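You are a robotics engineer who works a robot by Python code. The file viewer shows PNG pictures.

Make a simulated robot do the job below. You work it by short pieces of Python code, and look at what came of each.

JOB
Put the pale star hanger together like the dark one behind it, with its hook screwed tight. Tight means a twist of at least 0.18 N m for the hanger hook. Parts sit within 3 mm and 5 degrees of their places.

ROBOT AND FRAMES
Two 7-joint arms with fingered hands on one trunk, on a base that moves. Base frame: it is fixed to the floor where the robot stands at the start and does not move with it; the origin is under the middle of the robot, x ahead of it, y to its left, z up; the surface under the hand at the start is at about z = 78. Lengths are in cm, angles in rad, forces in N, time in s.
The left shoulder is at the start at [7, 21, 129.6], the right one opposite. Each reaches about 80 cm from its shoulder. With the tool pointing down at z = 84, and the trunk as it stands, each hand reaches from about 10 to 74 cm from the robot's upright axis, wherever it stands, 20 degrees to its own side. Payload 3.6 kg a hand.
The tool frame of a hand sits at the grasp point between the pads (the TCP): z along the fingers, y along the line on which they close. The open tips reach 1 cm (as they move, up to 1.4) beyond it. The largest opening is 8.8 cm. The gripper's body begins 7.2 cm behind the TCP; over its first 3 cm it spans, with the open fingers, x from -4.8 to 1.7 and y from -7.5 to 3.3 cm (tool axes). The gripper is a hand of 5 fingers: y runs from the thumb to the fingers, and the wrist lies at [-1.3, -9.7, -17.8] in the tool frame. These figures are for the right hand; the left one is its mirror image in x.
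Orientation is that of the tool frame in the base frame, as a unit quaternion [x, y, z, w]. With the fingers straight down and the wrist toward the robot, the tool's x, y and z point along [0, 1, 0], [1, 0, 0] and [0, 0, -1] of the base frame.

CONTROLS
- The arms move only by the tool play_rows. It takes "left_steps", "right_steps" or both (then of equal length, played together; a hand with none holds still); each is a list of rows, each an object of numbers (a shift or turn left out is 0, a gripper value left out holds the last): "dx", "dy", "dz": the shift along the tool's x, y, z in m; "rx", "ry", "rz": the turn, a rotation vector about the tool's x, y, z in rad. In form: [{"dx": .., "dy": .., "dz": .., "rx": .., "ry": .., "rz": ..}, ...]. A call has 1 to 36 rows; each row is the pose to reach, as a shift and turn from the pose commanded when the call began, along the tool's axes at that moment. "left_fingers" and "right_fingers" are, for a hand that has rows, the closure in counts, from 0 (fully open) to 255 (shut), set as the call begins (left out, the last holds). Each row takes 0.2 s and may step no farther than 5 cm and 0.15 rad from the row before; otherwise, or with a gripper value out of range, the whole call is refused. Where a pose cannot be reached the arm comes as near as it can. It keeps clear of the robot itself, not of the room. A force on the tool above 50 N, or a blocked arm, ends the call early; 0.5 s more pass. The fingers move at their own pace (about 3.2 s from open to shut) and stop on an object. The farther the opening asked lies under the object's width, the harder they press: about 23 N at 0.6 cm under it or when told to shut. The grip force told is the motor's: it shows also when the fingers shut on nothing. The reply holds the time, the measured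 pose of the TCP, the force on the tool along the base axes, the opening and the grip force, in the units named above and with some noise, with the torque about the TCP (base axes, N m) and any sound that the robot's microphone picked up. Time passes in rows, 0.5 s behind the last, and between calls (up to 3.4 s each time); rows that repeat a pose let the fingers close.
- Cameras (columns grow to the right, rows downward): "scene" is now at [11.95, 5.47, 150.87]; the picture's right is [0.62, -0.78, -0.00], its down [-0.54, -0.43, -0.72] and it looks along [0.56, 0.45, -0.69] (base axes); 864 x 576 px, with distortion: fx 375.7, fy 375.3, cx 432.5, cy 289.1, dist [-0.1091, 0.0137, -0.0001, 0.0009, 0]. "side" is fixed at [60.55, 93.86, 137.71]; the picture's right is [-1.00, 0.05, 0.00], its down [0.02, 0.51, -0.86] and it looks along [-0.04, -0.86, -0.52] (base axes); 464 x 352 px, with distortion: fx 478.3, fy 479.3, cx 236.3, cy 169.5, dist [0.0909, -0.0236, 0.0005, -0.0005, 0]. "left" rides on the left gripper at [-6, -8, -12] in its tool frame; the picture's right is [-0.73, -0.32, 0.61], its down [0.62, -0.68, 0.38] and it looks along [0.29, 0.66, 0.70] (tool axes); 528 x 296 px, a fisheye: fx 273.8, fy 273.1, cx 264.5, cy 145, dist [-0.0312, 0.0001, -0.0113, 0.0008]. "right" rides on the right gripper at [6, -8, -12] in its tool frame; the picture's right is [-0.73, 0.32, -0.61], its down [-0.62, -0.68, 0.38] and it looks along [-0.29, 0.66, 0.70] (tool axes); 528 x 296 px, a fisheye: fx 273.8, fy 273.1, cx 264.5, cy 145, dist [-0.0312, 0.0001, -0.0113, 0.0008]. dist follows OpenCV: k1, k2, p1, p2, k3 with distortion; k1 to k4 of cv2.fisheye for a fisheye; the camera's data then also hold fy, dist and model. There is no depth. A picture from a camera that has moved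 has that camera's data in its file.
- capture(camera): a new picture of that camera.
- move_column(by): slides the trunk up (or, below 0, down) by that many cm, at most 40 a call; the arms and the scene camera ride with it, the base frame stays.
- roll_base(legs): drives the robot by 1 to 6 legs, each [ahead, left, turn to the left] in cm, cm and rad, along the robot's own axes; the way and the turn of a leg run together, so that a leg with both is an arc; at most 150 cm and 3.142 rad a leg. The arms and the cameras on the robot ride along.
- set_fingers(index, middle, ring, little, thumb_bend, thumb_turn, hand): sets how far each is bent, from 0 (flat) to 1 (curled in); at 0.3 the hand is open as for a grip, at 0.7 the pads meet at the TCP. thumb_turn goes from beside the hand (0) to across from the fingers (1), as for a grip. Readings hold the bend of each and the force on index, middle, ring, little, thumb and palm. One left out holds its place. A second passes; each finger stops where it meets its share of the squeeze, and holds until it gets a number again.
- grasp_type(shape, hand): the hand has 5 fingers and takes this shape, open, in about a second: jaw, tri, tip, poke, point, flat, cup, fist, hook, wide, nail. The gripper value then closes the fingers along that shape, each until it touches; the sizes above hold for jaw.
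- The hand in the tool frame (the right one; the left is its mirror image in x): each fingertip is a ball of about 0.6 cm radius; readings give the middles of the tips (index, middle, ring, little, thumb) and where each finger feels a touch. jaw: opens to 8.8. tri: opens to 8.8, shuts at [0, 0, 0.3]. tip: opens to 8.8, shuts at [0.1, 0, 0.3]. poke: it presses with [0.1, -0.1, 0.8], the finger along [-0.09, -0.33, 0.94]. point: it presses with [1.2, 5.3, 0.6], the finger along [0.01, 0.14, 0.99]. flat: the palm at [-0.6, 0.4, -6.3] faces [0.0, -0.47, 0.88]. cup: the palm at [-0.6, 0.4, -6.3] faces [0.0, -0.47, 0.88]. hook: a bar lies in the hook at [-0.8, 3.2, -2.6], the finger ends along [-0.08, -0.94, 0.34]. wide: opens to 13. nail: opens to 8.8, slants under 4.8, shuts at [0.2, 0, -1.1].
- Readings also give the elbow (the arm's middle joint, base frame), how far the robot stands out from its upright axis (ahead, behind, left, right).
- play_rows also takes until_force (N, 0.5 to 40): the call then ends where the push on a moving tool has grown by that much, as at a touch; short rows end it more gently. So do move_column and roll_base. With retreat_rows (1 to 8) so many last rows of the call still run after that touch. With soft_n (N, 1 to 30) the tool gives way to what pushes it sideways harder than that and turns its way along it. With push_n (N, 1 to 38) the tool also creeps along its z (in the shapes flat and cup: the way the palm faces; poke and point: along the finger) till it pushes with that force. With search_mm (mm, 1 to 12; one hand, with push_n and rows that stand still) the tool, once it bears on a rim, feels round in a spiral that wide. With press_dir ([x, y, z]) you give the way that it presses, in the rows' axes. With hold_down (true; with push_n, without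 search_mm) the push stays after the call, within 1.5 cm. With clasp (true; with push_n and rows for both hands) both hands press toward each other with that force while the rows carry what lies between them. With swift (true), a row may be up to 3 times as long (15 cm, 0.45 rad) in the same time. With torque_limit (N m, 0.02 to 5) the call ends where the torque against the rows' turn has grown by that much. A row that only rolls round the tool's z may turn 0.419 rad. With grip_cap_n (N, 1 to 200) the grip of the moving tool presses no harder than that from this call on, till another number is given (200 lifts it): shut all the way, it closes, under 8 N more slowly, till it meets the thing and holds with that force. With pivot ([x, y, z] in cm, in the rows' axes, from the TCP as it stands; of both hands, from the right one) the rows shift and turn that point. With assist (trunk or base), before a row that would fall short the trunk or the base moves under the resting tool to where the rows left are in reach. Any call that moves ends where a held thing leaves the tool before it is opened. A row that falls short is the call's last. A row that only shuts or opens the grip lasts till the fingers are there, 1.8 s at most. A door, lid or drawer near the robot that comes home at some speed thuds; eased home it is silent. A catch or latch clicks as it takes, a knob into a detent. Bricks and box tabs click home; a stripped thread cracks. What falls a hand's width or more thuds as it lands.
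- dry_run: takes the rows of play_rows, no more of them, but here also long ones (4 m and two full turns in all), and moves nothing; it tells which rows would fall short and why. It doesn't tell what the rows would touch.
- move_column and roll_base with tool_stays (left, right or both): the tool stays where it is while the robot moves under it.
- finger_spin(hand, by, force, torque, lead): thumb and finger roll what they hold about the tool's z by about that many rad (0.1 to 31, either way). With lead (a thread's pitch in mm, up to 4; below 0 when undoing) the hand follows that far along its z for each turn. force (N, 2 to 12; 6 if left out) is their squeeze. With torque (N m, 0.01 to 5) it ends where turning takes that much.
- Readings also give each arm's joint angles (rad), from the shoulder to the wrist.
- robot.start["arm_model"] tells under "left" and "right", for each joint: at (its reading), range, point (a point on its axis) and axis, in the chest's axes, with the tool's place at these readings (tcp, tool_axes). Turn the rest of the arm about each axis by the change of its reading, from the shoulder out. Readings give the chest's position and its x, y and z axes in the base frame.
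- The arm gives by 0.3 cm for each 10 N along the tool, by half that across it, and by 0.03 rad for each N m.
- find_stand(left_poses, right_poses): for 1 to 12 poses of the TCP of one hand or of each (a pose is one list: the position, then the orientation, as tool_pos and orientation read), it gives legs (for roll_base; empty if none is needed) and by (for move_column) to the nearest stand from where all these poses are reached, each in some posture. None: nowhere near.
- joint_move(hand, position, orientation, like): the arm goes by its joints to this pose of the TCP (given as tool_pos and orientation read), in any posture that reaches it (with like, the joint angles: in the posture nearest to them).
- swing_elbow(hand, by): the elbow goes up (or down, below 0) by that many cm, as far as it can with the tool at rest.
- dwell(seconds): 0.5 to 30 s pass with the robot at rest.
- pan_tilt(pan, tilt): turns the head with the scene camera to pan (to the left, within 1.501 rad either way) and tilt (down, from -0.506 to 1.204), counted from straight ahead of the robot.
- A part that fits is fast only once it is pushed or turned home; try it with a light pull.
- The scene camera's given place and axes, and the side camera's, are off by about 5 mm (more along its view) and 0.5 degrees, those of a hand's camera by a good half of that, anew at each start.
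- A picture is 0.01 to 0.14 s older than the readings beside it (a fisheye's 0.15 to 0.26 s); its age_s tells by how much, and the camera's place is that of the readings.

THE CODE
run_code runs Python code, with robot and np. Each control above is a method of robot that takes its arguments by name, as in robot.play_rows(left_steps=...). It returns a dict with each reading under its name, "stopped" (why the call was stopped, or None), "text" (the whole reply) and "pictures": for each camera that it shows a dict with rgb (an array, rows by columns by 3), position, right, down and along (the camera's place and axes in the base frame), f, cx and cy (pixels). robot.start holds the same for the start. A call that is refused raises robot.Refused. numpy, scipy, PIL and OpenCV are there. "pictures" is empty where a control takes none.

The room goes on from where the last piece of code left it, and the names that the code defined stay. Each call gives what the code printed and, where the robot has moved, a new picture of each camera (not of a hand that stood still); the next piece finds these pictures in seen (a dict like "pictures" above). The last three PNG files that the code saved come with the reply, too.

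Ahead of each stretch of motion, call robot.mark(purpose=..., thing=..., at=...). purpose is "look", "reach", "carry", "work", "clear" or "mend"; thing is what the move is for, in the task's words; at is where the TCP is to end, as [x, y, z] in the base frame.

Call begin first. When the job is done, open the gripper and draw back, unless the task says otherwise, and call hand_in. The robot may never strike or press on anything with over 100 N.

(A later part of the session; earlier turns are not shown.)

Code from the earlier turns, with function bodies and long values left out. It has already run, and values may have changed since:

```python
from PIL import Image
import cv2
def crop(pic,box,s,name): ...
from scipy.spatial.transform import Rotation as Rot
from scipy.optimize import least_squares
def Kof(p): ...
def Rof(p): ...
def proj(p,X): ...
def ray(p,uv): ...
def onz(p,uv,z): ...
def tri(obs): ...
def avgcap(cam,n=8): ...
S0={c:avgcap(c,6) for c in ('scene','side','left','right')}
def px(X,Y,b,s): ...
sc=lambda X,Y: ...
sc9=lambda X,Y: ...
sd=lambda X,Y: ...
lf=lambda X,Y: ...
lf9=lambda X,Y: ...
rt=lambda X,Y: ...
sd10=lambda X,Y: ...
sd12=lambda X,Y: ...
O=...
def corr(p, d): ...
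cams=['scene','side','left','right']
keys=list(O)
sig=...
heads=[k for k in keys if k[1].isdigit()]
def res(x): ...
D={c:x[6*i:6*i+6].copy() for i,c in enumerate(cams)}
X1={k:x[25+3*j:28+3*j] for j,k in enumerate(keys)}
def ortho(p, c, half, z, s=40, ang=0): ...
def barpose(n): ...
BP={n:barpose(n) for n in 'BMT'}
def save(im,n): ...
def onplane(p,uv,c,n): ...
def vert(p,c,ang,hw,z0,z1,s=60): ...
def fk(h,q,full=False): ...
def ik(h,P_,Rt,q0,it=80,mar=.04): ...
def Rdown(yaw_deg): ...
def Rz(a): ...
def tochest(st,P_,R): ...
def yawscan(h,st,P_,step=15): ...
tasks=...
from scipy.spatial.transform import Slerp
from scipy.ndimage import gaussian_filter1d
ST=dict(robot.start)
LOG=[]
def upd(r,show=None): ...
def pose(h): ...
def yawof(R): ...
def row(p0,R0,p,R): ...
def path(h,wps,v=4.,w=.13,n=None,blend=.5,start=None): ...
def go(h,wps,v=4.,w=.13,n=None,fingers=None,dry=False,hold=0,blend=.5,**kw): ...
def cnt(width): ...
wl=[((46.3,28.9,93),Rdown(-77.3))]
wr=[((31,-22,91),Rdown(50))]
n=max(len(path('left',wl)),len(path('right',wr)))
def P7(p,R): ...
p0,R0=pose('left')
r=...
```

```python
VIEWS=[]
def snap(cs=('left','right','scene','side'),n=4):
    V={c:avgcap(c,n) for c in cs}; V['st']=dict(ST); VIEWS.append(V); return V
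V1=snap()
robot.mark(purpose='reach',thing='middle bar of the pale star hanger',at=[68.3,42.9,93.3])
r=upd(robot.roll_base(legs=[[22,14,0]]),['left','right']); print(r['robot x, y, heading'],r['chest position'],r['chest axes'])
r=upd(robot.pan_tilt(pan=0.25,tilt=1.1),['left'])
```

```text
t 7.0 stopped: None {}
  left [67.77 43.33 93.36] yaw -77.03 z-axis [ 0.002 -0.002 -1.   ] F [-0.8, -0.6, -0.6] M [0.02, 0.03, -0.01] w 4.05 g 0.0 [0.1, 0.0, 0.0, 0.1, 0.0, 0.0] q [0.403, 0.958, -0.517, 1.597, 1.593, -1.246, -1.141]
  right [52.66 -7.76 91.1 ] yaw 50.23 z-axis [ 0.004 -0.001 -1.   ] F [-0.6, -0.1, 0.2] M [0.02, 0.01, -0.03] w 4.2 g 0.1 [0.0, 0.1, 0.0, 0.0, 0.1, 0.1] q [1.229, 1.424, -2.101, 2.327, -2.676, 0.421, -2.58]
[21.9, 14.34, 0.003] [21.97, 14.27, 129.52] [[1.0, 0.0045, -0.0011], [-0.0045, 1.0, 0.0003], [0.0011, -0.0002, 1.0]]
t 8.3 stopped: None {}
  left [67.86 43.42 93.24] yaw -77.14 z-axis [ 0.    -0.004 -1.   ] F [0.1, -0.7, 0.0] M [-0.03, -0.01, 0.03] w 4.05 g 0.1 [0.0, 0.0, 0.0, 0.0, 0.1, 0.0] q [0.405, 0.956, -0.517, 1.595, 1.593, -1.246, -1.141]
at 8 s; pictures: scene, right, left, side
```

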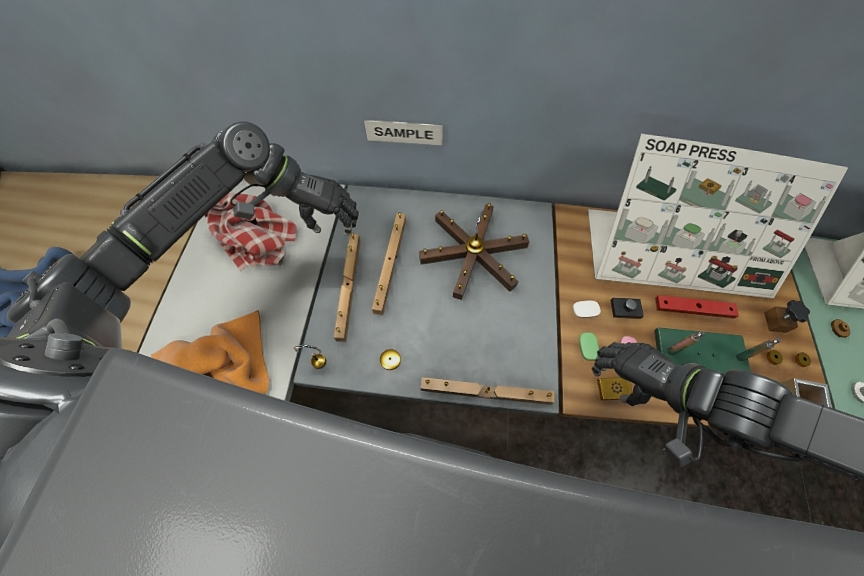

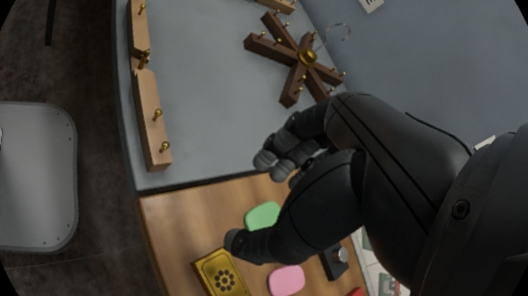

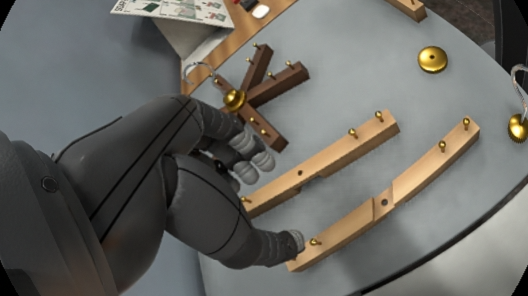

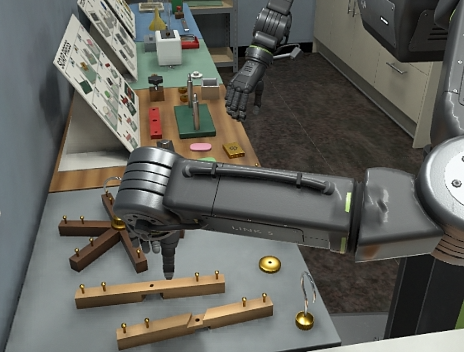

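```python
V2=snap(n=8)
ps=[robot.capture(camera='left')['pictures']['left'] for i in range(5)]
print([p['position'] for p in ps],[p['along'] for p in ps])
ZT=78.4; BH=2.2
def barT(c,a,z=None): 
    T=np.eye(4);T[:3,:3]=Rz(a);T[:3,3]=[c[0],c[1],ZT+BH if z is None else z];return T   # origin: top centre
def ap(T,X): return np.atleast_2d(X)@T[:3,:3].T+T[:3,3]
def seg(a,b,n=12): return np.linspace(a,b,n)
def circ(r,z,c=(0,0),n=32): t=np.linspace(0,2*np.pi,n); return np.c_[c[0]+r*np.cos(t),c[1]+r*np.sin(t),np.full(n,z)]
def barlines(kind):
    L=[]
    for z in (0,-BH):
        for y in (-1,1): L.append(seg([-12,y,z],[12,y,z],40))
        for x in (-12,12): L.append(seg([x,-1,z],[x,1,z]))
    for x in (-12,12):
        for y in (-1,1): L.append(seg([x,y,0],[x,y,-BH]))
    for s in (-10.8,-7.5,7.5,10.8): L.append(seg([s,0,0],[s,0,1.4],3))
    if kind=='T': L.append(circ(.3,0))
    if kind=='M':
        L.append(circ(.3,-BH/3))
        for s in (-1,1): L.append(seg([s*1.2-.577,-1,0],[s*1.2+.577,1,0]))
    if kind=='B':
        L+=[circ(.25,-2*BH/3),circ(.25,1.2),seg([0,0,-2*BH/3],[0,0,1.2])]
        for s in (-1,1):
            for y in (-1,1): L.append(seg([s*1.2,0,0],[s*(1.2+.577),y,0]))
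    return L
def over(p,items,box=None,s=3,gamma=1):
    H,W=p['rgb'].shape[:2]; box=box or (0,0,W,H)
    src=(255*(p['rgb']/255.)**gamma).astype(np.uint8)
    im=np.array(Image.fromarray(src).crop(box).resize((int((box[2]-box[0])*s),int((box[3]-box[1])*s)),Image.BICUBIC))
    cols=[(0,255,0),(255,0,0),(0,120,255),(255,0,255),(0,255,255)]
    for i,(T,Ls) in enumerate(items):
        for l in Ls:
            uv=(proj(p,ap(T,l))+.5-np.array(box[:2]))*s-.5
            cv2.polylines(im,[np.round(uv*16).astype(np.int32)],False,cols[i%5],1,cv2.LINE_AA,4)
    return im
TB={n:barT(*BP[n]) for n in 'BMT'}
items=[(TB[n],barlines(n)) for n in 'BMT']
save(over(corr(V2['left'],D['left']),items,(220,0,528,296),4),'a.png')
save(np.hstack([over(corr(V2['right'],D['right']),items,(100,0,200,200),5),over(corr(V1['left'],D['left']),items,(240,30,360,230),5)]),'b.png')
save(over(corr(V2['scene'],D['scene']),items,(290,190,570,420),4.5),'c.png')
```

```text
[array([ 60.39,  49.82, 105.28]), array([ 60.39,  49.82, 105.28]), array([ 60.39,  49.82, 105.28]), array([ 60.39,  49.82, 105.28]), array([ 60.39,  49.82, 105.28])] [array([ 0.428, -0.577, -0.696]), array([ 0.428, -0.577, -0.696]), array([ 0.428, -0.577, -0.696]), array([ 0.428, -0.577, -0.696]), array([ 0.428, -0.577, -0.696])]
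at 8 s; pictures: a.png, b.png, c.png
```

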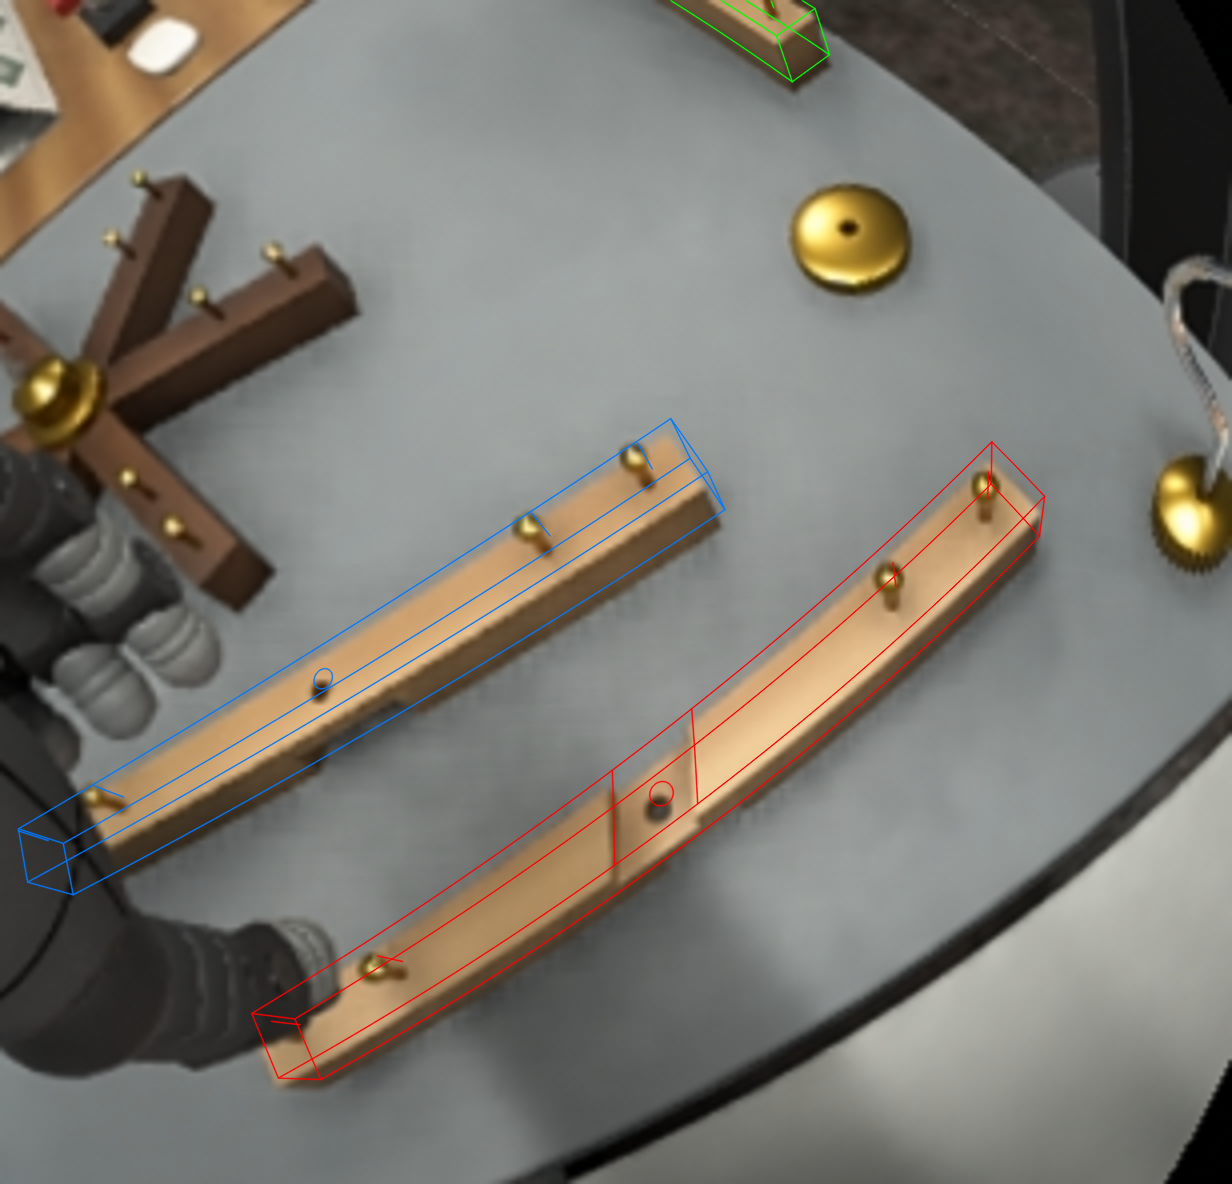

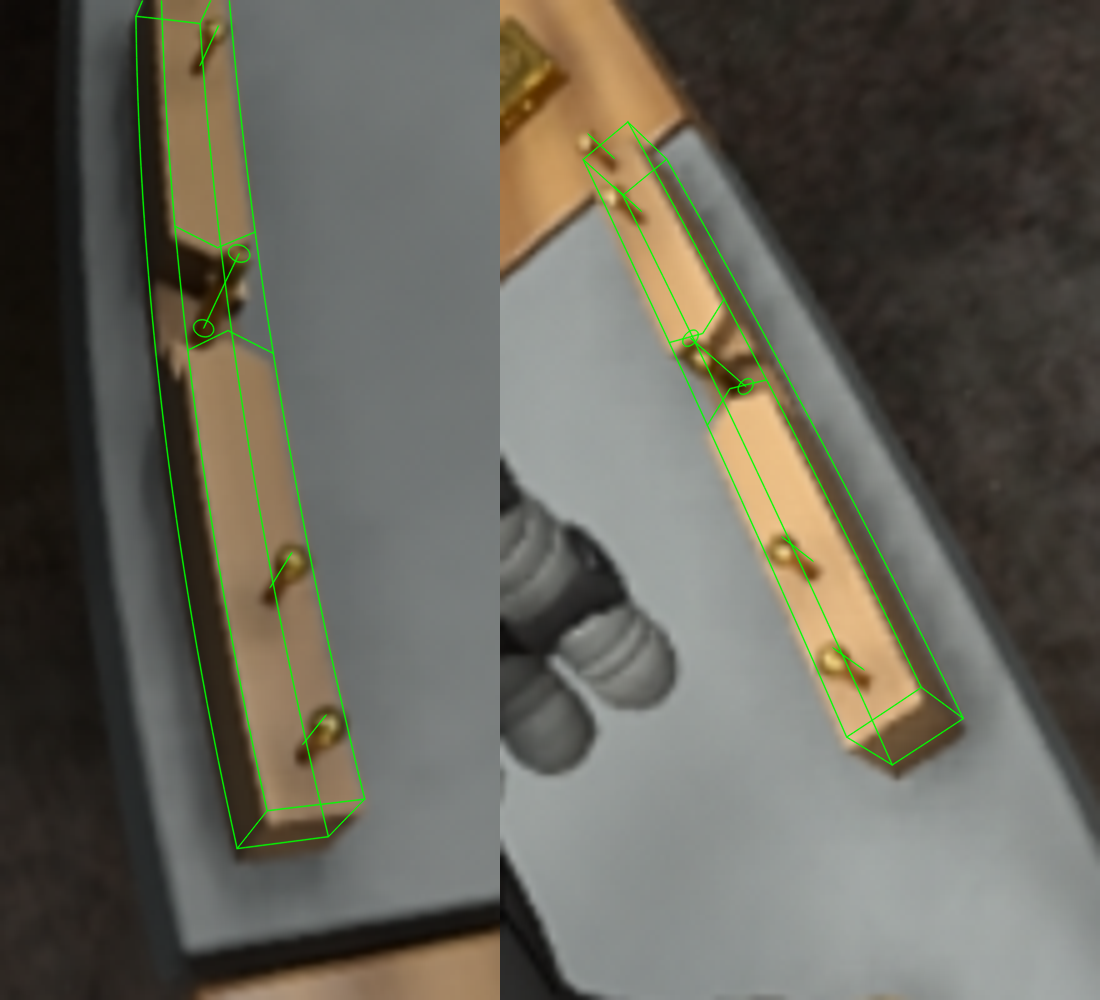

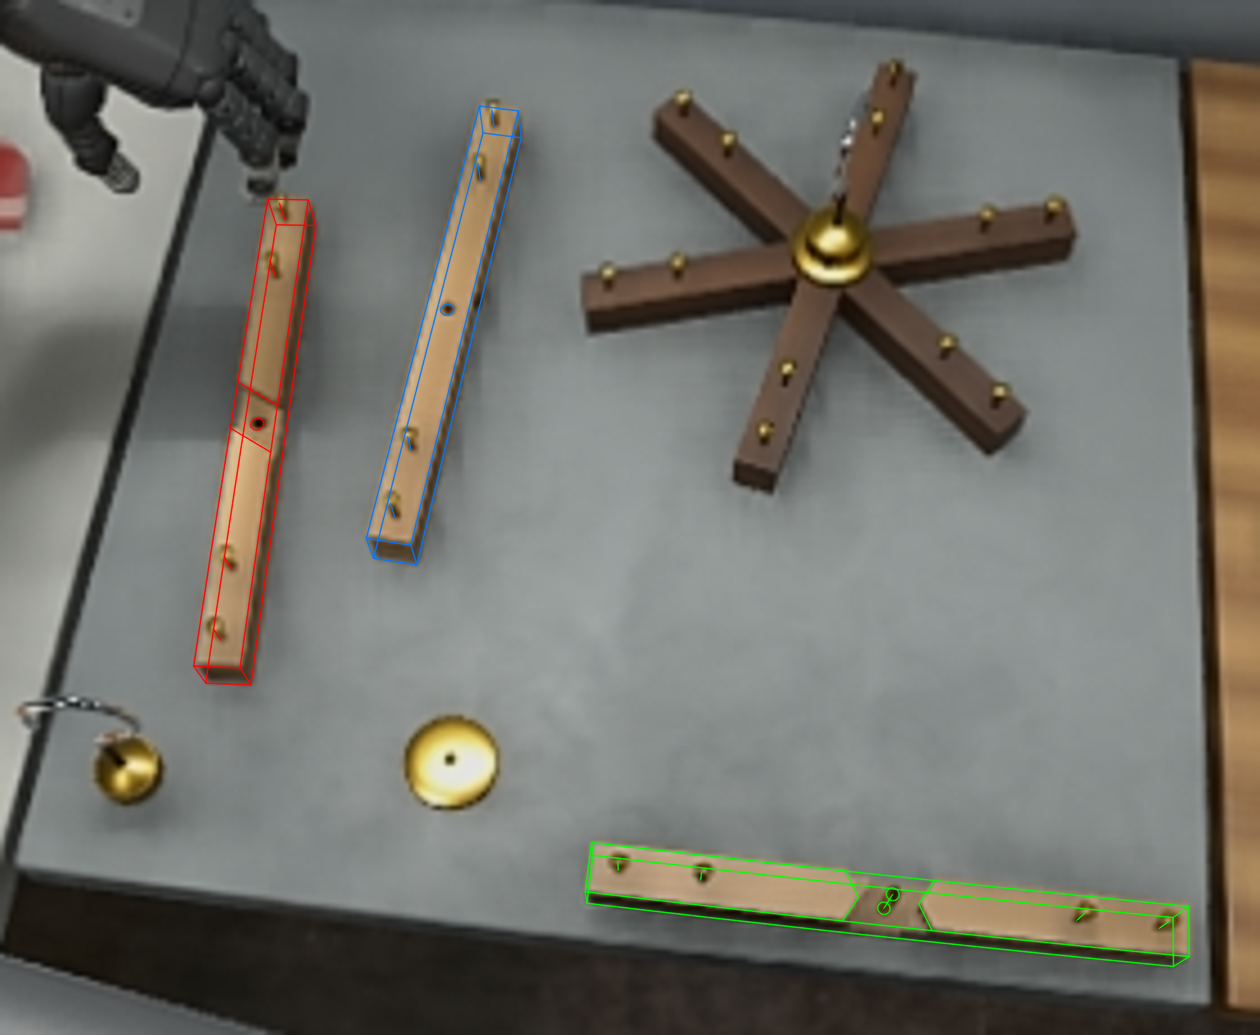

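```python
a=lambda X,Y:px(X,Y,(220,0),4); b1=lambda X,Y:px(X,Y,(100,0),5); b2=lambda X,Y:px(X-500,Y,(240,30),5); c_=lambda X,Y:px(X,Y,(290,190),4.5)
OBS=[(c,S0[c],{k:o[c] for k,o in O.items() if c in o}) for c in cams]
OBS.append(('left',V2['left'],dict(M3=a(985,486),M2=a(889,577),M1=a(373,967),Mh=a(658,808),T3=a(633,458),T2=a(527,527),T1=a(93,797),Th=a(320,690),Wh=a(848,228),S8=a(273,252),S9=a(198,296),S6=a(139,178),S7=a(111,239),S10=a(173,526),S11=a(127,478))))
OBS.append(('right',V2['right'],dict(B1=b1(214,31),B2=b1(292,561),B3=b1(326,724))))
OBS.append(('left',V1['left'],dict(B0=b2(833,661),B1=b2(782,550),B2=b2(611,198),B3=b2(586,143))))
OBS.append(('scene',V2['scene'],dict(M0=c_(281,201),M1=c_(271,260),M2=c_(226,553),M3=c_(214,626),Mh=c_(258,423),T0=c_(493,106),T1=c_(479,161),T2=c_(409,434),T3=c_(392,501),Th=c_(448,309),Wh=c_(450,759),B0=c_(618,861),B1=c_(704,871),B2=c_(1086,910),B3=c_(1170,919),S0=c_(683,98),S1=c_(728,139),S2=c_(896,67),S3=c_(877,118),S4=c_(1055,206),S5=c_(988,214),S6=c_(1000,391),S7=c_(948,342),S8=c_(766,430),S9=c_(787,368),S10=c_(608,271),S11=c_(678,263))))
def bundle():
    global D,X1,DV
    nv=len(OBS); sv=np.array([.05]*3+[.0015]*3); o=25+6*nv
    def res(x):
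        r=[]; Xs=x[o:].reshape(-1,3)
        for i,c in enumerate(cams): r.append(x[6*i:6*i+6]/sig[c])
        for j,(c,p,ob) in enumerate(OBS):
            i=cams.index(c); dv=x[25+6*j:31+6*j]; r.append(dv/sv)
            q=corr(p,x[6*i:6*i+6]+dv)
            r.append(((proj(q,Xs[[keys.index(k) for k in ob]])-np.array(list(ob.values())))/.3).ravel())
        r.append((Xs[[keys.index(k) for k in heads],2]-x[24])/.02)
        return np.concatenate(r)
    x0=np.r_[np.concatenate([D[c] for c in cams]),82,np.zeros(6*nv),np.concatenate([X1[k] for k in keys])]
    sol=least_squares(res,x0,loss='soft_l1',x_scale='jac',max_nfev=60); x=sol.x
    D={c:x[6*i:6*i+6].copy() for i,c in enumerate(cams)}; DV=x[25:o].reshape(-1,6)
    X1={k:x[o+3*j:o+3+3*j] for j,k in enumerate(keys)}
    print('rms',np.sqrt(np.mean(sol.fun**2)),'head z',x[24]); print(x[:24].reshape(4,6)); print(DV)
    cov=np.linalg.inv(sol.jac.T@sol.jac); print(np.sqrt(np.diag(cov))[o:o+6])
bundle()
BP={n:barpose(n) for n in 'BMT'}
for n in BP: print(n,BP[n][0],np.degrees(BP[n][1]),np.linalg.norm(X1[n+'0']-X1[n+'3']),np.linalg.norm(X1[n+'1']-X1[n+'2']))
for k in ('Mh','Th','Wh','Bs'): print(k,X1[k])
def toolT(h,st=None):
    st=st or ST; T=np.eye(4); T[:3,:3]=Rot.from_quat(st[h+'_orientation']).as_matrix(); T[:3,3]=st[h+'_tool_pos']; return T
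def ball(p,c,r):
    v=c-p['position']; v=v/np.linalg.norm(v); e1=np.cross(v,[0,0,1.]); e1/=np.linalg.norm(e1); e2=np.cross(v,e1); t=np.linspace(0,2*np.pi,32)
    return c+r*(np.outer(np.cos(t),e1)+np.outer(np.sin(t),e2))
def tipitems(p,h,st=None):
    st=st or ST; return (np.eye(4),[ball(p,c,.6) for c in ap(toolT(h,st),np.array(st[h+'_fingertips']))])
p=corr(V2['left'],D['left']); q=corr(V2['right'],D['right'])
save(np.hstack([over(p,[tipitems(p,'left')],(210,120,320,270),6),over(q,[tipitems(q,'right')],(210,120,320,270),6,.6)]),'a.png')
for h in ('left','right'):
    for V in (V1,V2):
        T=toolT(h,V['st']); print(h,(V[h]['position']-T[:3,3])@T[:3,:3],(Rof(V[h])@T[:3,:3]).ravel())
```

```text
rms 0.4771718743266607 head z 81.7936720629099
[[ 0.044 -0.14   0.415 -0.001  0.002  0.001]
 [-0.089  0.166 -0.389  0.     0.004  0.002]
 [-0.005 -0.081  0.087  0.     0.002  0.   ]
 [ 0.052 -0.039  0.071  0.003  0.003  0.002]]
[[ 0.007  0.002 -0.    -0.     0.    -0.   ]
 [-0.002  0.004 -0.003  0.     0.     0.   ]
 [ 0.013  0.037  0.018 -0.001 -0.    -0.   ]
 [-0.005 -0.013 -0.002  0.001  0.    -0.   ]
 [-0.006 -0.012 -0.019  0.     0.    -0.   ]
 [ 0.01   0.009  0.003 -0.     0.     0.001]
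 [-0.007 -0.027  0.003  0.001  0.     0.   ]
 [-0.006 -0.005  0.004  0.    -0.     0.   ]]
[0.107 0.11  0.15  0.098 0.101 0.15 ]
B [49.824  9.903] 97.91820296074434 21.671709105059257 15.043044613878848
M [64.123 41.973] 12.661213821386601 21.696277848316488 15.03671408004919
T [71.763 35.136] 5.146812224821493 21.653762586177667 15.020162736840952
Mh [64.115 42.006 79.606]
Th [71.74  35.121 80.414]
Wh [51.383 28.873 78.806]
Bs [49.79   9.889 81.557]
left [ -6.04   -7.872 -11.924] [-0.726 -0.324  0.606  0.624 -0.681  0.383  0.289  0.656  0.697]
left [ -5.864  -7.854 -12.069] [-0.727 -0.323  0.605  0.622 -0.683  0.383  0.29   0.655  0.698]
right [  5.838  -7.863 -12.006] [-0.725  0.324 -0.608 -0.626 -0.678  0.385 -0.288  0.66   0.694]
right [  5.803  -8.133 -11.942] [-0.728  0.322 -0.606 -0.623 -0.681  0.385 -0.288  0.657  0.696]
at 8 s; pictures: a.png
```

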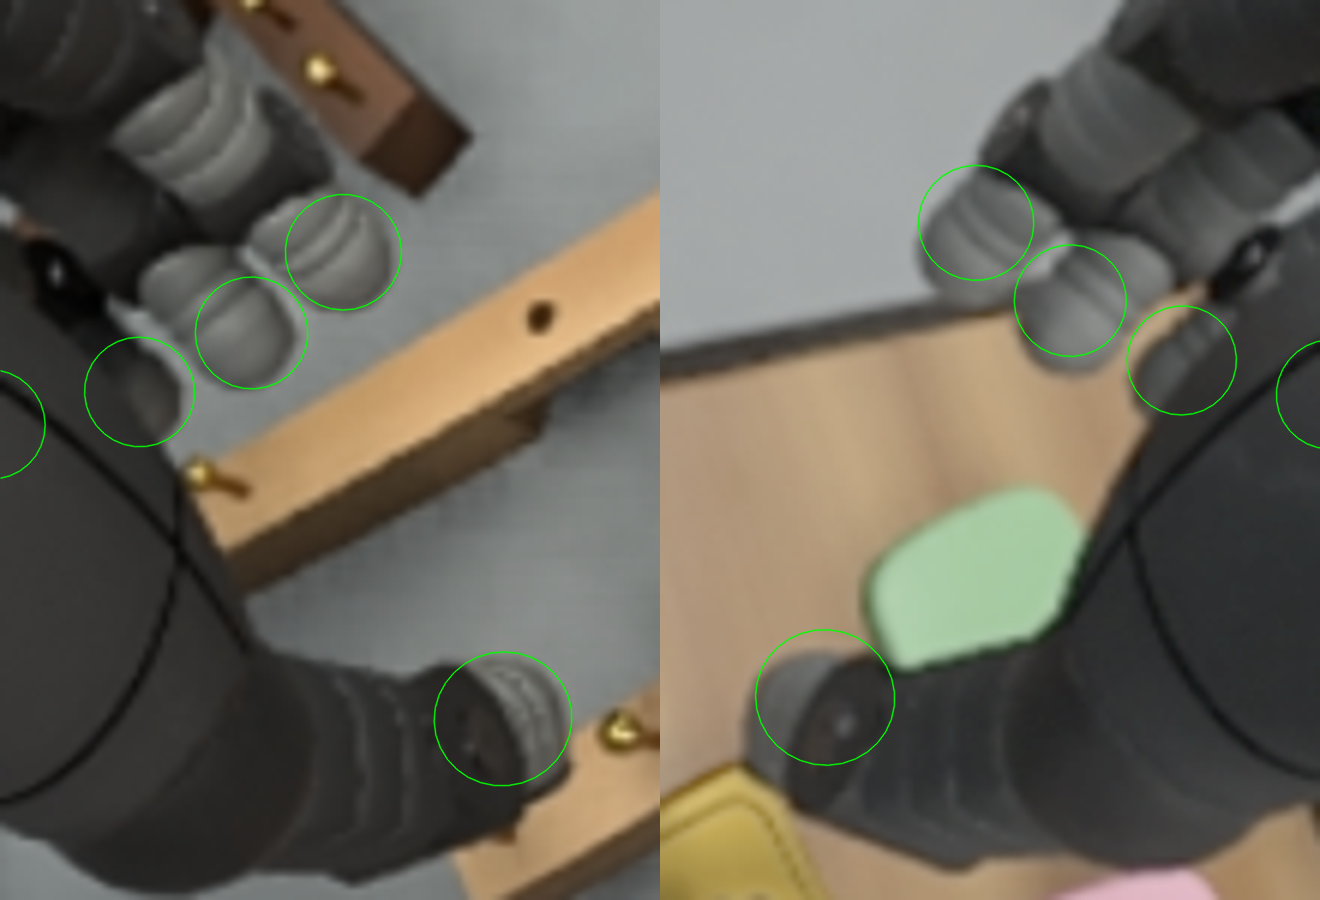

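```python
ZT=78.12; BH=2.22
CAMS={'left':[],'right':[]}
def camT(p): T=np.eye(4); U,_,Vt=np.linalg.svd(Rof(p).T); T[:3,:3]=U@Vt; T[:3,3]=p['position']; return T
for h in CAMS:
    for V,st in ((S0,robot.start),(V1,V1['st']),(V2,V2['st'])): CAMS[h].append(np.linalg.inv(toolT(h,st))@camT(V[h]))
def meanT(Ts): T=np.eye(4); T[:3,:3]=Rot.from_matrix([t[:3,:3] for t in Ts]).mean().as_matrix(); T[:3,3]=np.mean([t[:3,3] for t in Ts],0); return T
Mx=np.diag([-1,1,1,1.])
HE={'left':meanT(CAMS['left']+[Mx@t@Mx for t in CAMS['right']])}; HE['right']=Mx@HE['left']@Mx; print(HE['left'])
def toolC(h,p): return camT(p)@np.linalg.inv(HE[h])
_pc={}
def pose(h):
    key=(h,len(LOG))
    if key not in _pc:
        p=robot.capture(camera=h)['pictures'][h]; _pc[key]=toolC(h,p); CAMS[h].append(np.linalg.inv(toolT(h))@camT(p))
    T=_pc[key]; return T[:3,3].copy(),T[:3,:3].copy()
def u2(a): return np.array([np.cos(a),np.sin(a)])
c,a_=BP['M']; g=np.r_[c+4.3*u2(a_),79.55]; print(g,pose('left')[0])
robot.mark(purpose='reach',thing='middle bar of the pale star hanger',at=[float(v) for v in g])
r=go('left',[(g+[0,0,6],Rdown(np.degrees(a_)-90)),(g,Rdown(np.degrees(a_)-90))],v=2.2)
V3=snap(('left','side'))
TB={n:barT(*BP[n]) for n in 'BMT'}; items=[(TB[n],barlines(n)) for n in 'BMT']
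p=corr(V3['left'],D['left'])
save(over(p,items,(200,0,528,296),4),'a.png')
```

```text
[[ -0.726   0.624   0.289  -5.89 ]
 [ -0.323  -0.681   0.657  -7.931]
 [  0.607   0.383   0.696 -12.057]
 [  0.      0.      0.      1.   ]]
[68.318 42.915 79.55 ] [67.893 43.385 93.228]
t 10.7 stopped: None {"left joints allow a turn about the tool's z of": [1.745, -2.618]}
  left [68.141 42.946 79.665] yaw -77.21 z-axis [ 0.002 -0.003 -1.   ] F [0.8, 0.2, -1.1] M [0.0, 0.03, 0.0] w 4.16 g 0.2 [0.0, 0.0, 0.1, 0.0, 0.1, 0.0] q [0.405, 0.744, -0.651, 1.183, 1.569, -1.086, -1.468]
at 11 s; pictures: scene, left, side, a.png
```

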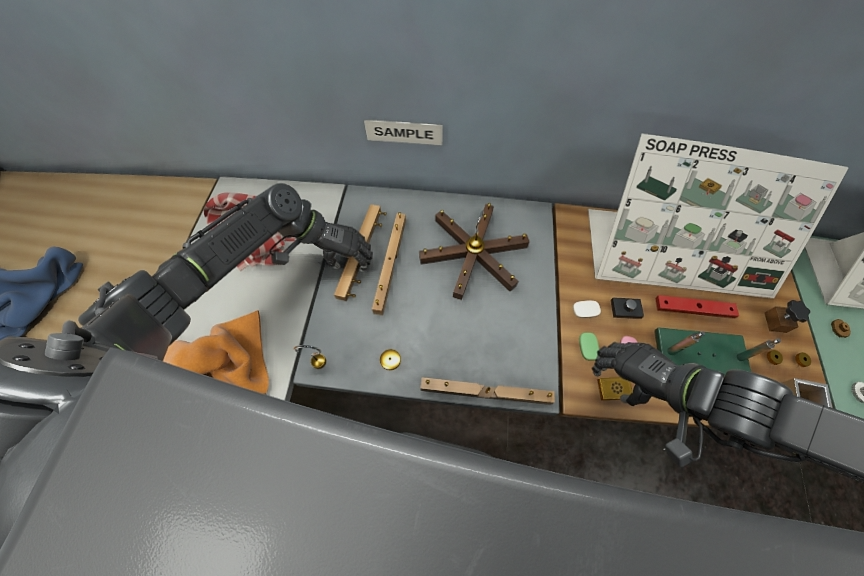

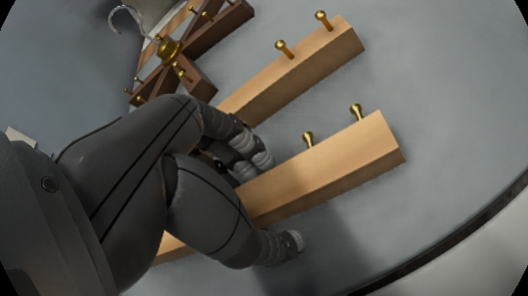

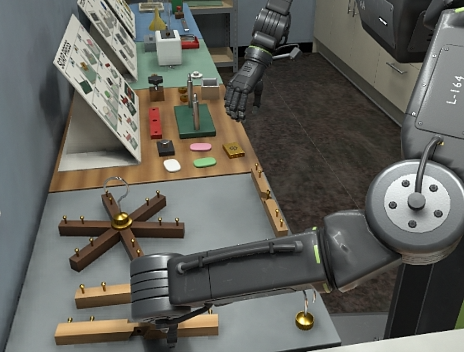

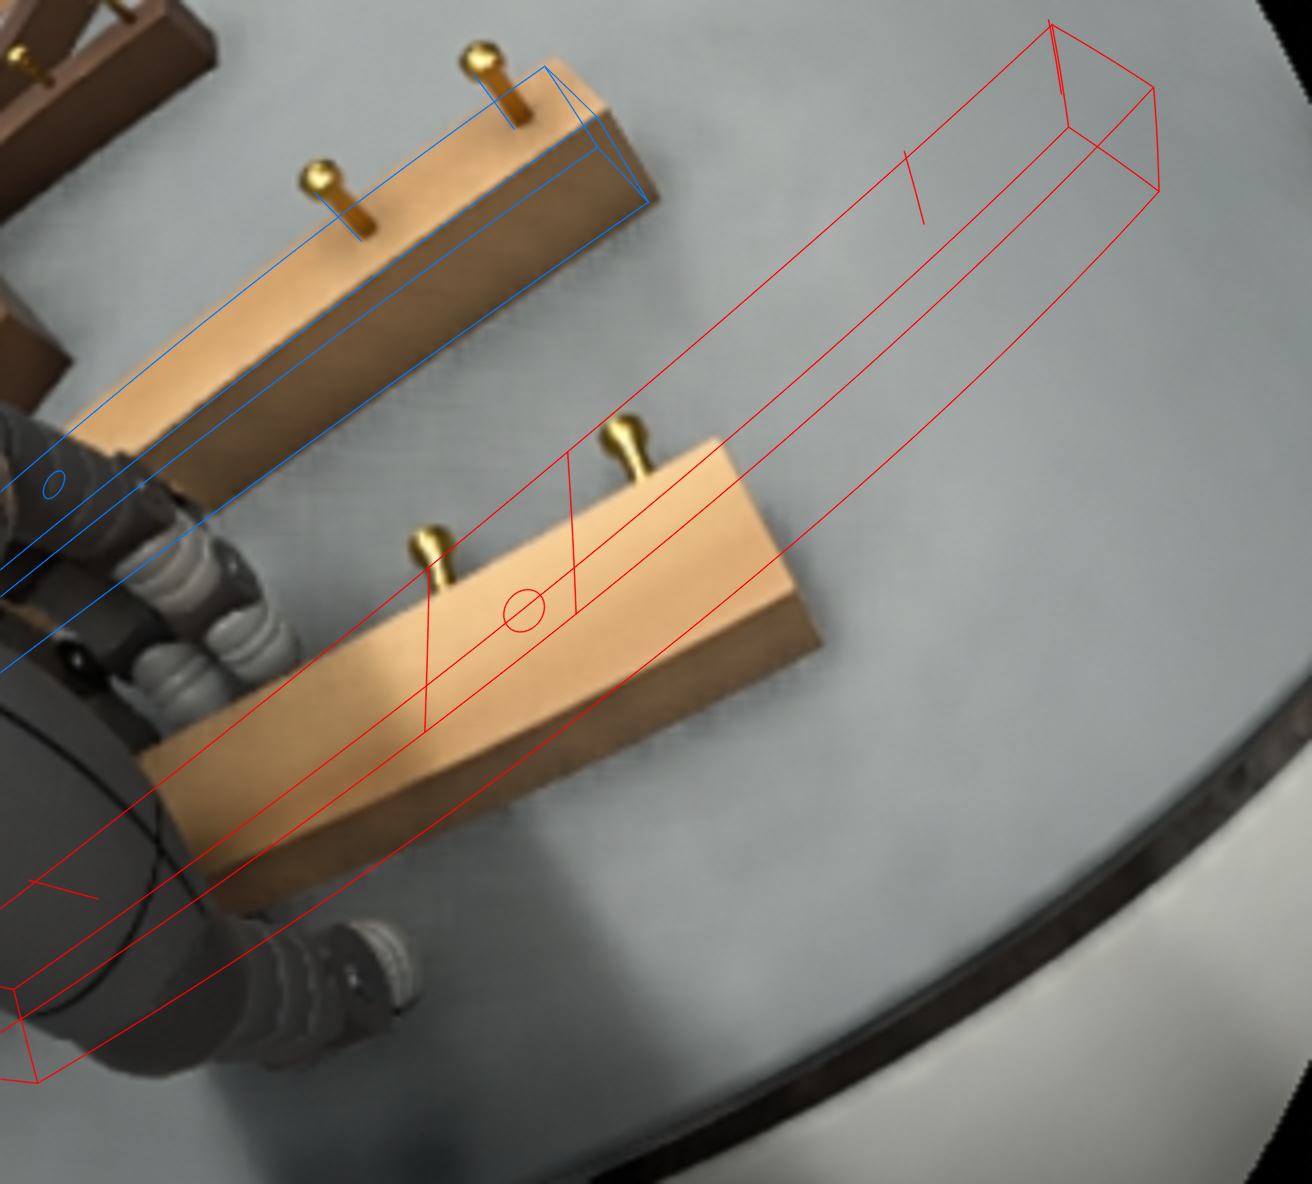

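```python
print(r['text'])
V3=snap(n=6)
crop(V3['scene'],(290,180,430,330),8,'a.png')
crop(V3['side'],(40,250,240,352),6,'b.png')
print(path('left',[(g+[0,0,6],Rdown(np.degrees(a_)-90)),(g,Rdown(np.degrees(a_)-90))],v=2.2,start=(toolC('left',V2['left'])[:3,3],toolC('left',V2['left'])[:3,:3])))
```

```text
time: 10.7
left_tool_pos: [68.18, 43.0, 79.61]
left_orientation: [0.994, 0.111, 0.0, 0.001]
left_contact_force: [0.8, 0.2, -1.1]
left_moment: [0.0, 0.03, 0.0]
left_width: 4.16
left_gripper_force: 0.2
left_shape: jaw
left_bend: [0.51, 0.51, 0.51, 0.51, 0.51, 1.0]
left_finger forces: [0.0, 0.0, 0.1, 0.0, 0.1, 0.0]
left_fingertips: [[-0.48, 2.71, 0.41], [0.94, 2.61, 0.36], [2.32, 2.68, 0.02], [3.64, 2.8, -1.0], [0.0, -2.71, 0.24]]
left_joint angles: [0.405, 0.744, -0.651, 1.183, 1.569, -1.086, -1.468]
left_elbow: [40.03, 54.98, 108.51]
right_tool_pos: [52.72, -7.75, 91.27]
right_orientation: [0.34, 0.94, -0.001, 0.002]
right_contact_force: [0.4, 0.6, -0.4]
right_moment: [0.01, -0.01, 0.03]
right_width: 4.2
right_gripper_force: 0.1
right_shape: jaw
right_bend: [0.51, 0.51, 0.5, 0.51, 0.5, 1.0]
right_finger forces: [0.0, 0.0, 0.0, 0.1, 0.1, 0.0]
right_fingertips: [[0.5, 2.69, 0.26], [-0.89, 2.72, 0.29], [-2.29, 2.81, -0.02], [-3.61, 2.89, -1.06], [-0.01, -2.77, 0.1]]
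right_joint angles: [1.23, 1.424, -2.101, 2.328, -2.674, 0.421, -2.581]
right_elbow: [35.3, -36.5, 125.57]
left joints allow a turn about the tool's z of: [1.745, -2.618]
trunk travel left (down, up): [-83.1, 10.9]
robot x, y, heading: [21.91, 14.34, 0.003]
stands out: [52.1, 26.7, 48.1, 57.9]
chest position: [21.97, 14.25, 129.35]
chest axes: [[1.0, 0.0046, -0.0018], [-0.0046, 1.0, -0.0001], [0.0018, 0.0001, 1.0]]
head pan, tilt: [0.25, 1.098]
[{'dx': 0.0002806003567582889, 'dy': 0.00046779022723142713, 'dz': 0.006669033141882894, 'rx': 0.0001647308714942151, 'ry': 0.00015418331490747912, 'rz': 0.00045365380614831714}, {'dx': 0.0010775053699516235, 'dy': 0.001796314472568528, 'dz': 0.02560908726482907, 'rx': 0.0006325665465377156, 'ry': 0.0005920639292446946, 'rz': 0.0017420306156095962}, {'dx': 0.001974999057328927, 'dy': 0.00329247885875756, 'dz': 0.046950028715496736, 'rx': 0.0011597053353191243, 'ry': 0.0010854505369485984, 'rz': 0.003193722795284334}, {'dx': 0.0028175170478591037, 'dy': 0.004690339914295671, 'dz': 0.06829552259523142, 'rx': 0.0016868441241005337, 'ry': 0.0015788371446525036, 'rz': 0.00464541497495903}, {'dx': 0.003227120515991391, 'dy': 0.005314096376715781, 'dz': 0.08967686527303713, 'rx': 0.0018965695440426192, 'ry': 0.001775134051077674, 'rz': 0.0052229796666273245}, {'dx': 0.0032915589555588044, 'dy': 0.005320655170376687, 'dz': 0.11108679038633561, 'rx': 0.0018965695440426192, 'ry': 0.001775134051077674, 'rz': 0.0052229796666273245}, {'dx': 0.003325484693034651, 'dy': 0.005284878309538332, 'dz': 0.13009002531882446, 'rx': 0.0018965695440426192, 'ry': 0.001775134051077674, 'rz': 0.0052229796666273245}, {'dx': 0.0033373957307325595, 'dy': 0.005272218874664678, 'dz': 0.13678130809347416, 'rx': 0.0018965695440426192, 'ry': 0.001775134051077674, 'rz':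 0.005222979666627352}]
at 11 s; pictures: a.png, b.png
```

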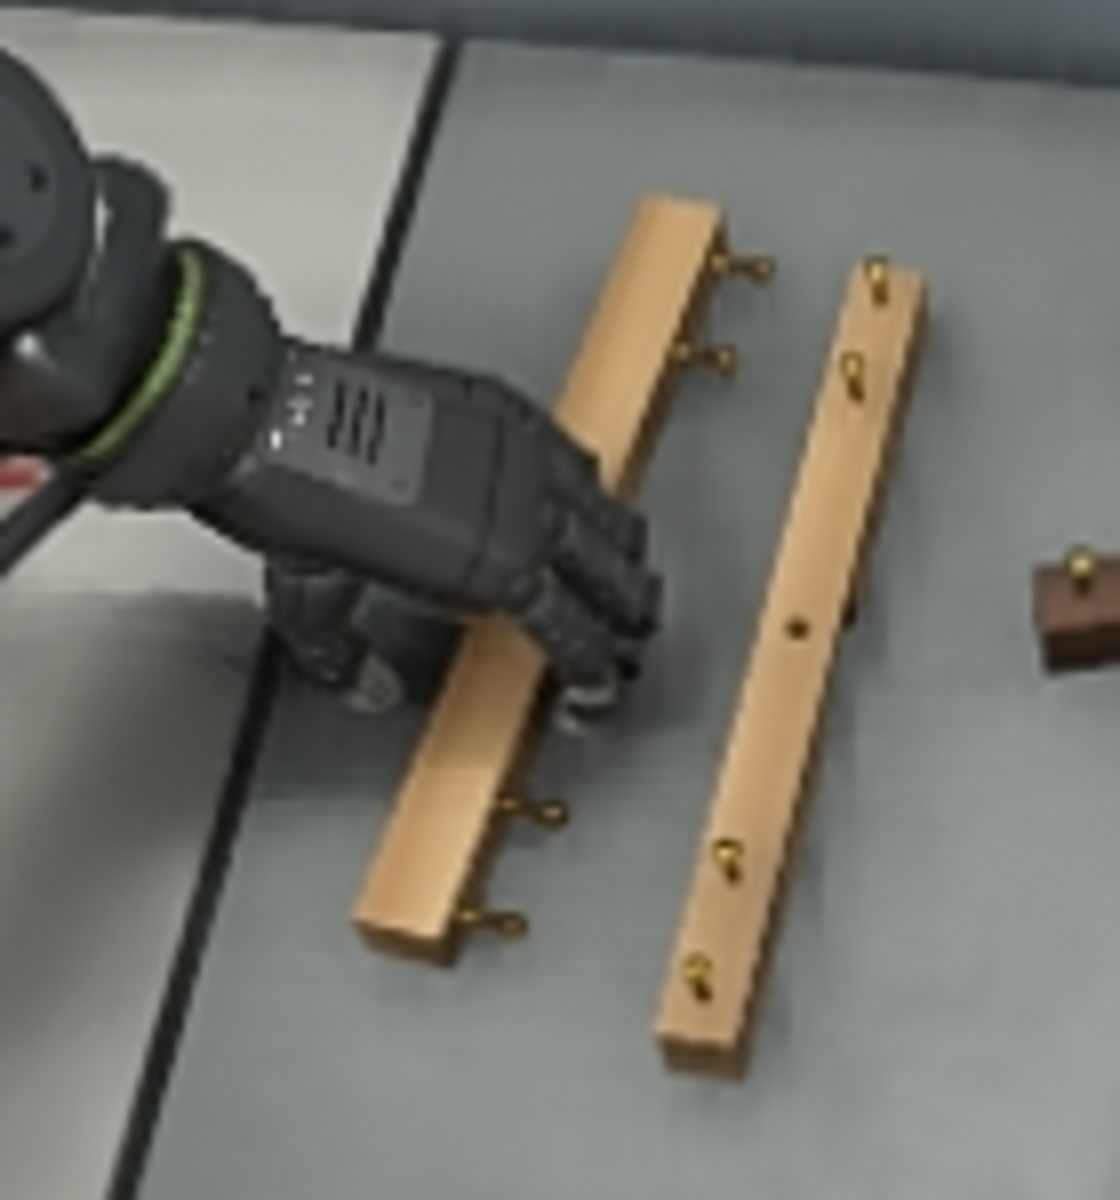

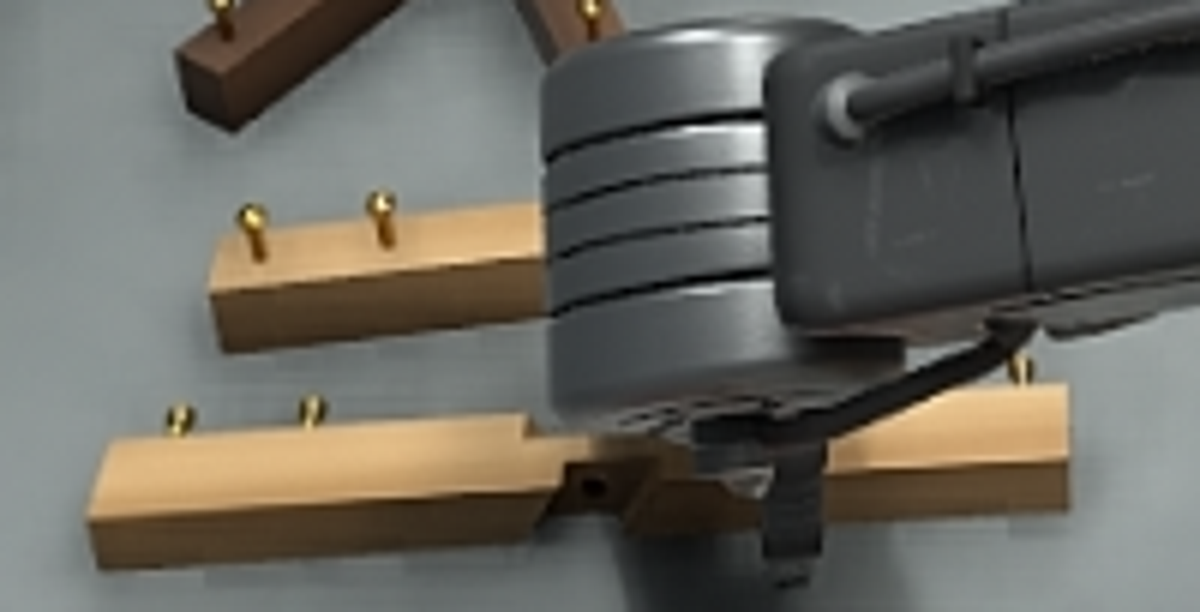

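```python
s8=lambda X,Y:px(X,Y,(290,180),8); d6=lambda X,Y:px(X,Y,(40,250),6); l4=lambda X,Y:px(X,Y,(200,0),4)
OBS.append(('left',V3['left'],dict(T3=l4(482,60),T2=l4(320,178),S9=l4(20,57),n2=l4(431,545),n3=l4(624,436))))
OBS.append(('scene',V3['scene'],dict(T0=s8(876,268),T1=s8(851,366),T2=s8(727,852),T3=s8(696,970),Th=s8(797,629),n0=s8(764,268),n1=s8(724,359),n2=s8(553,813),n3=s8(514,925))))
OBS[1][2].update(n0=d6(180,417),n1=d6(313,408),n3=d6(1021,366))
for k in ('n0','n1','n2','n3'):
    X1[k]=tri([(corr(p,D[c]),ob[k]) for c,p,ob in OBS if k in ob])[0]; keys.append(k)
bundle()
for k in ('n0','n1','n2','n3','Th','Mh','Bs','Wh'): print(k,X1[k])
BP={n:barpose(n) for n in 'BMTn'}
for n in BP: print(n,BP[n][0],np.degrees(BP[n][1]))
pl=corr(V3['left'],D['left']+DV[-2]); psn=corr(V3['scene'],D['scene']+DV[-1]); psd=corr(V3['side'],D['side']+DV[1])
print('top-left corner',tri([(pl,l4(795,586)),(psn,s8(355,918)),(psd,d6(1070,456))]))
print('bottom-left corner',tri([(pl,l4(823,644)),(psn,s8(364,951)),(psd,d6(1069,511))]))
print('top-right corner',tri([(pl,l4(717,435)),(psn,s8(445,936)),(psd,d6(1068,381))]))
Tn=barT(*BP['n'],z=np.mean([X1['n%d'%i][2] for i in range(4)])); Tn[:3,:3]=Tn[:3,:3]@Rot.from_rotvec([np.pi/2,0,0]).as_matrix(); Tn[:3,3]-=1.4*Tn[:3,2]
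TB={n:barT(*BP[n]) for n in 'BMT'}
save(over(pl,[(Tn,barlines('M')),(TB['T'],barlines('T')),tipitems(pl,'left')],(200,0,448,296),4),'a.png'); print(Tn)
```

```text
rms 0.4925579024301726 head z 81.83916730772697
[[ 0.042 -0.166  0.475 -0.002  0.002  0.001]
 [-0.039  0.178 -0.285  0.001  0.004  0.002]
 [-0.016 -0.049  0.124  0.     0.002 -0.001]
 [ 0.039 -0.078  0.065  0.003  0.003  0.002]]
[[ 0.009  0.001  0.002 -0.     0.    -0.   ]
 [-0.001  0.004 -0.002  0.     0.     0.   ]
 [ 0.02   0.035  0.009 -0.001  0.     0.   ]
 [-0.013 -0.003 -0.003  0.001 -0.    -0.   ]
 [ 0.014 -0.053 -0.052  0.001  0.001 -0.   ]
 [ 0.017 -0.003  0.004 -0.     0.001  0.001]
 [ 0.002 -0.041 -0.     0.001  0.     0.   ]
 [-0.005 -0.001 -0.003 -0.    -0.     0.   ]
 [-0.051  0.049  0.038 -0.001 -0.002 -0.001]
 [-0.003 -0.004  0.005 -0.    -0.     0.   ]]
[0.102 0.109 0.147 0.094 0.101 0.147]
n0 [83.764 40.125 79.051]
n1 [80.379 40.183 79.159]
n2 [65.417 39.962 79.134]
n3 [62.12  39.887 79.042]
Th [71.666 35.116 80.451]
Mh [64.057 41.991 79.653]
Bs [49.763  9.921 81.603]
Wh [51.344 28.874 78.862]
B [49.797  9.933] 97.93451412185189
M [64.065 41.958] 12.678059265719384
T [71.693 35.133] 5.180171194551211
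n [72.92  40.039] 0.6998239615270305
top-left corner (array([60.888, 43.611, 79.913]), [array([-0.3, -0.7]), array([-0.2,  0.1]), array([-0.2,  0.1])])
bottom-left corner (array([60.879, 43.737, 78.094]), [array([0.6, 0.2]), array([ 0.2, -0.2]), array([0.2, 0. ])])
top-right corner (array([60.93, 41.2 , 79.92]), [array([-0.9, -0.8]), array([-0.3,  0.4]), array([-0.4,  0.1])])
[[ 1.    -0.     0.012 72.903]
 [ 0.012  0.    -1.    41.439]
 [ 0.     1.     0.    79.096]
 [ 0.     0.     0.     1.   ]]
at 11 s; pictures: a.png
```

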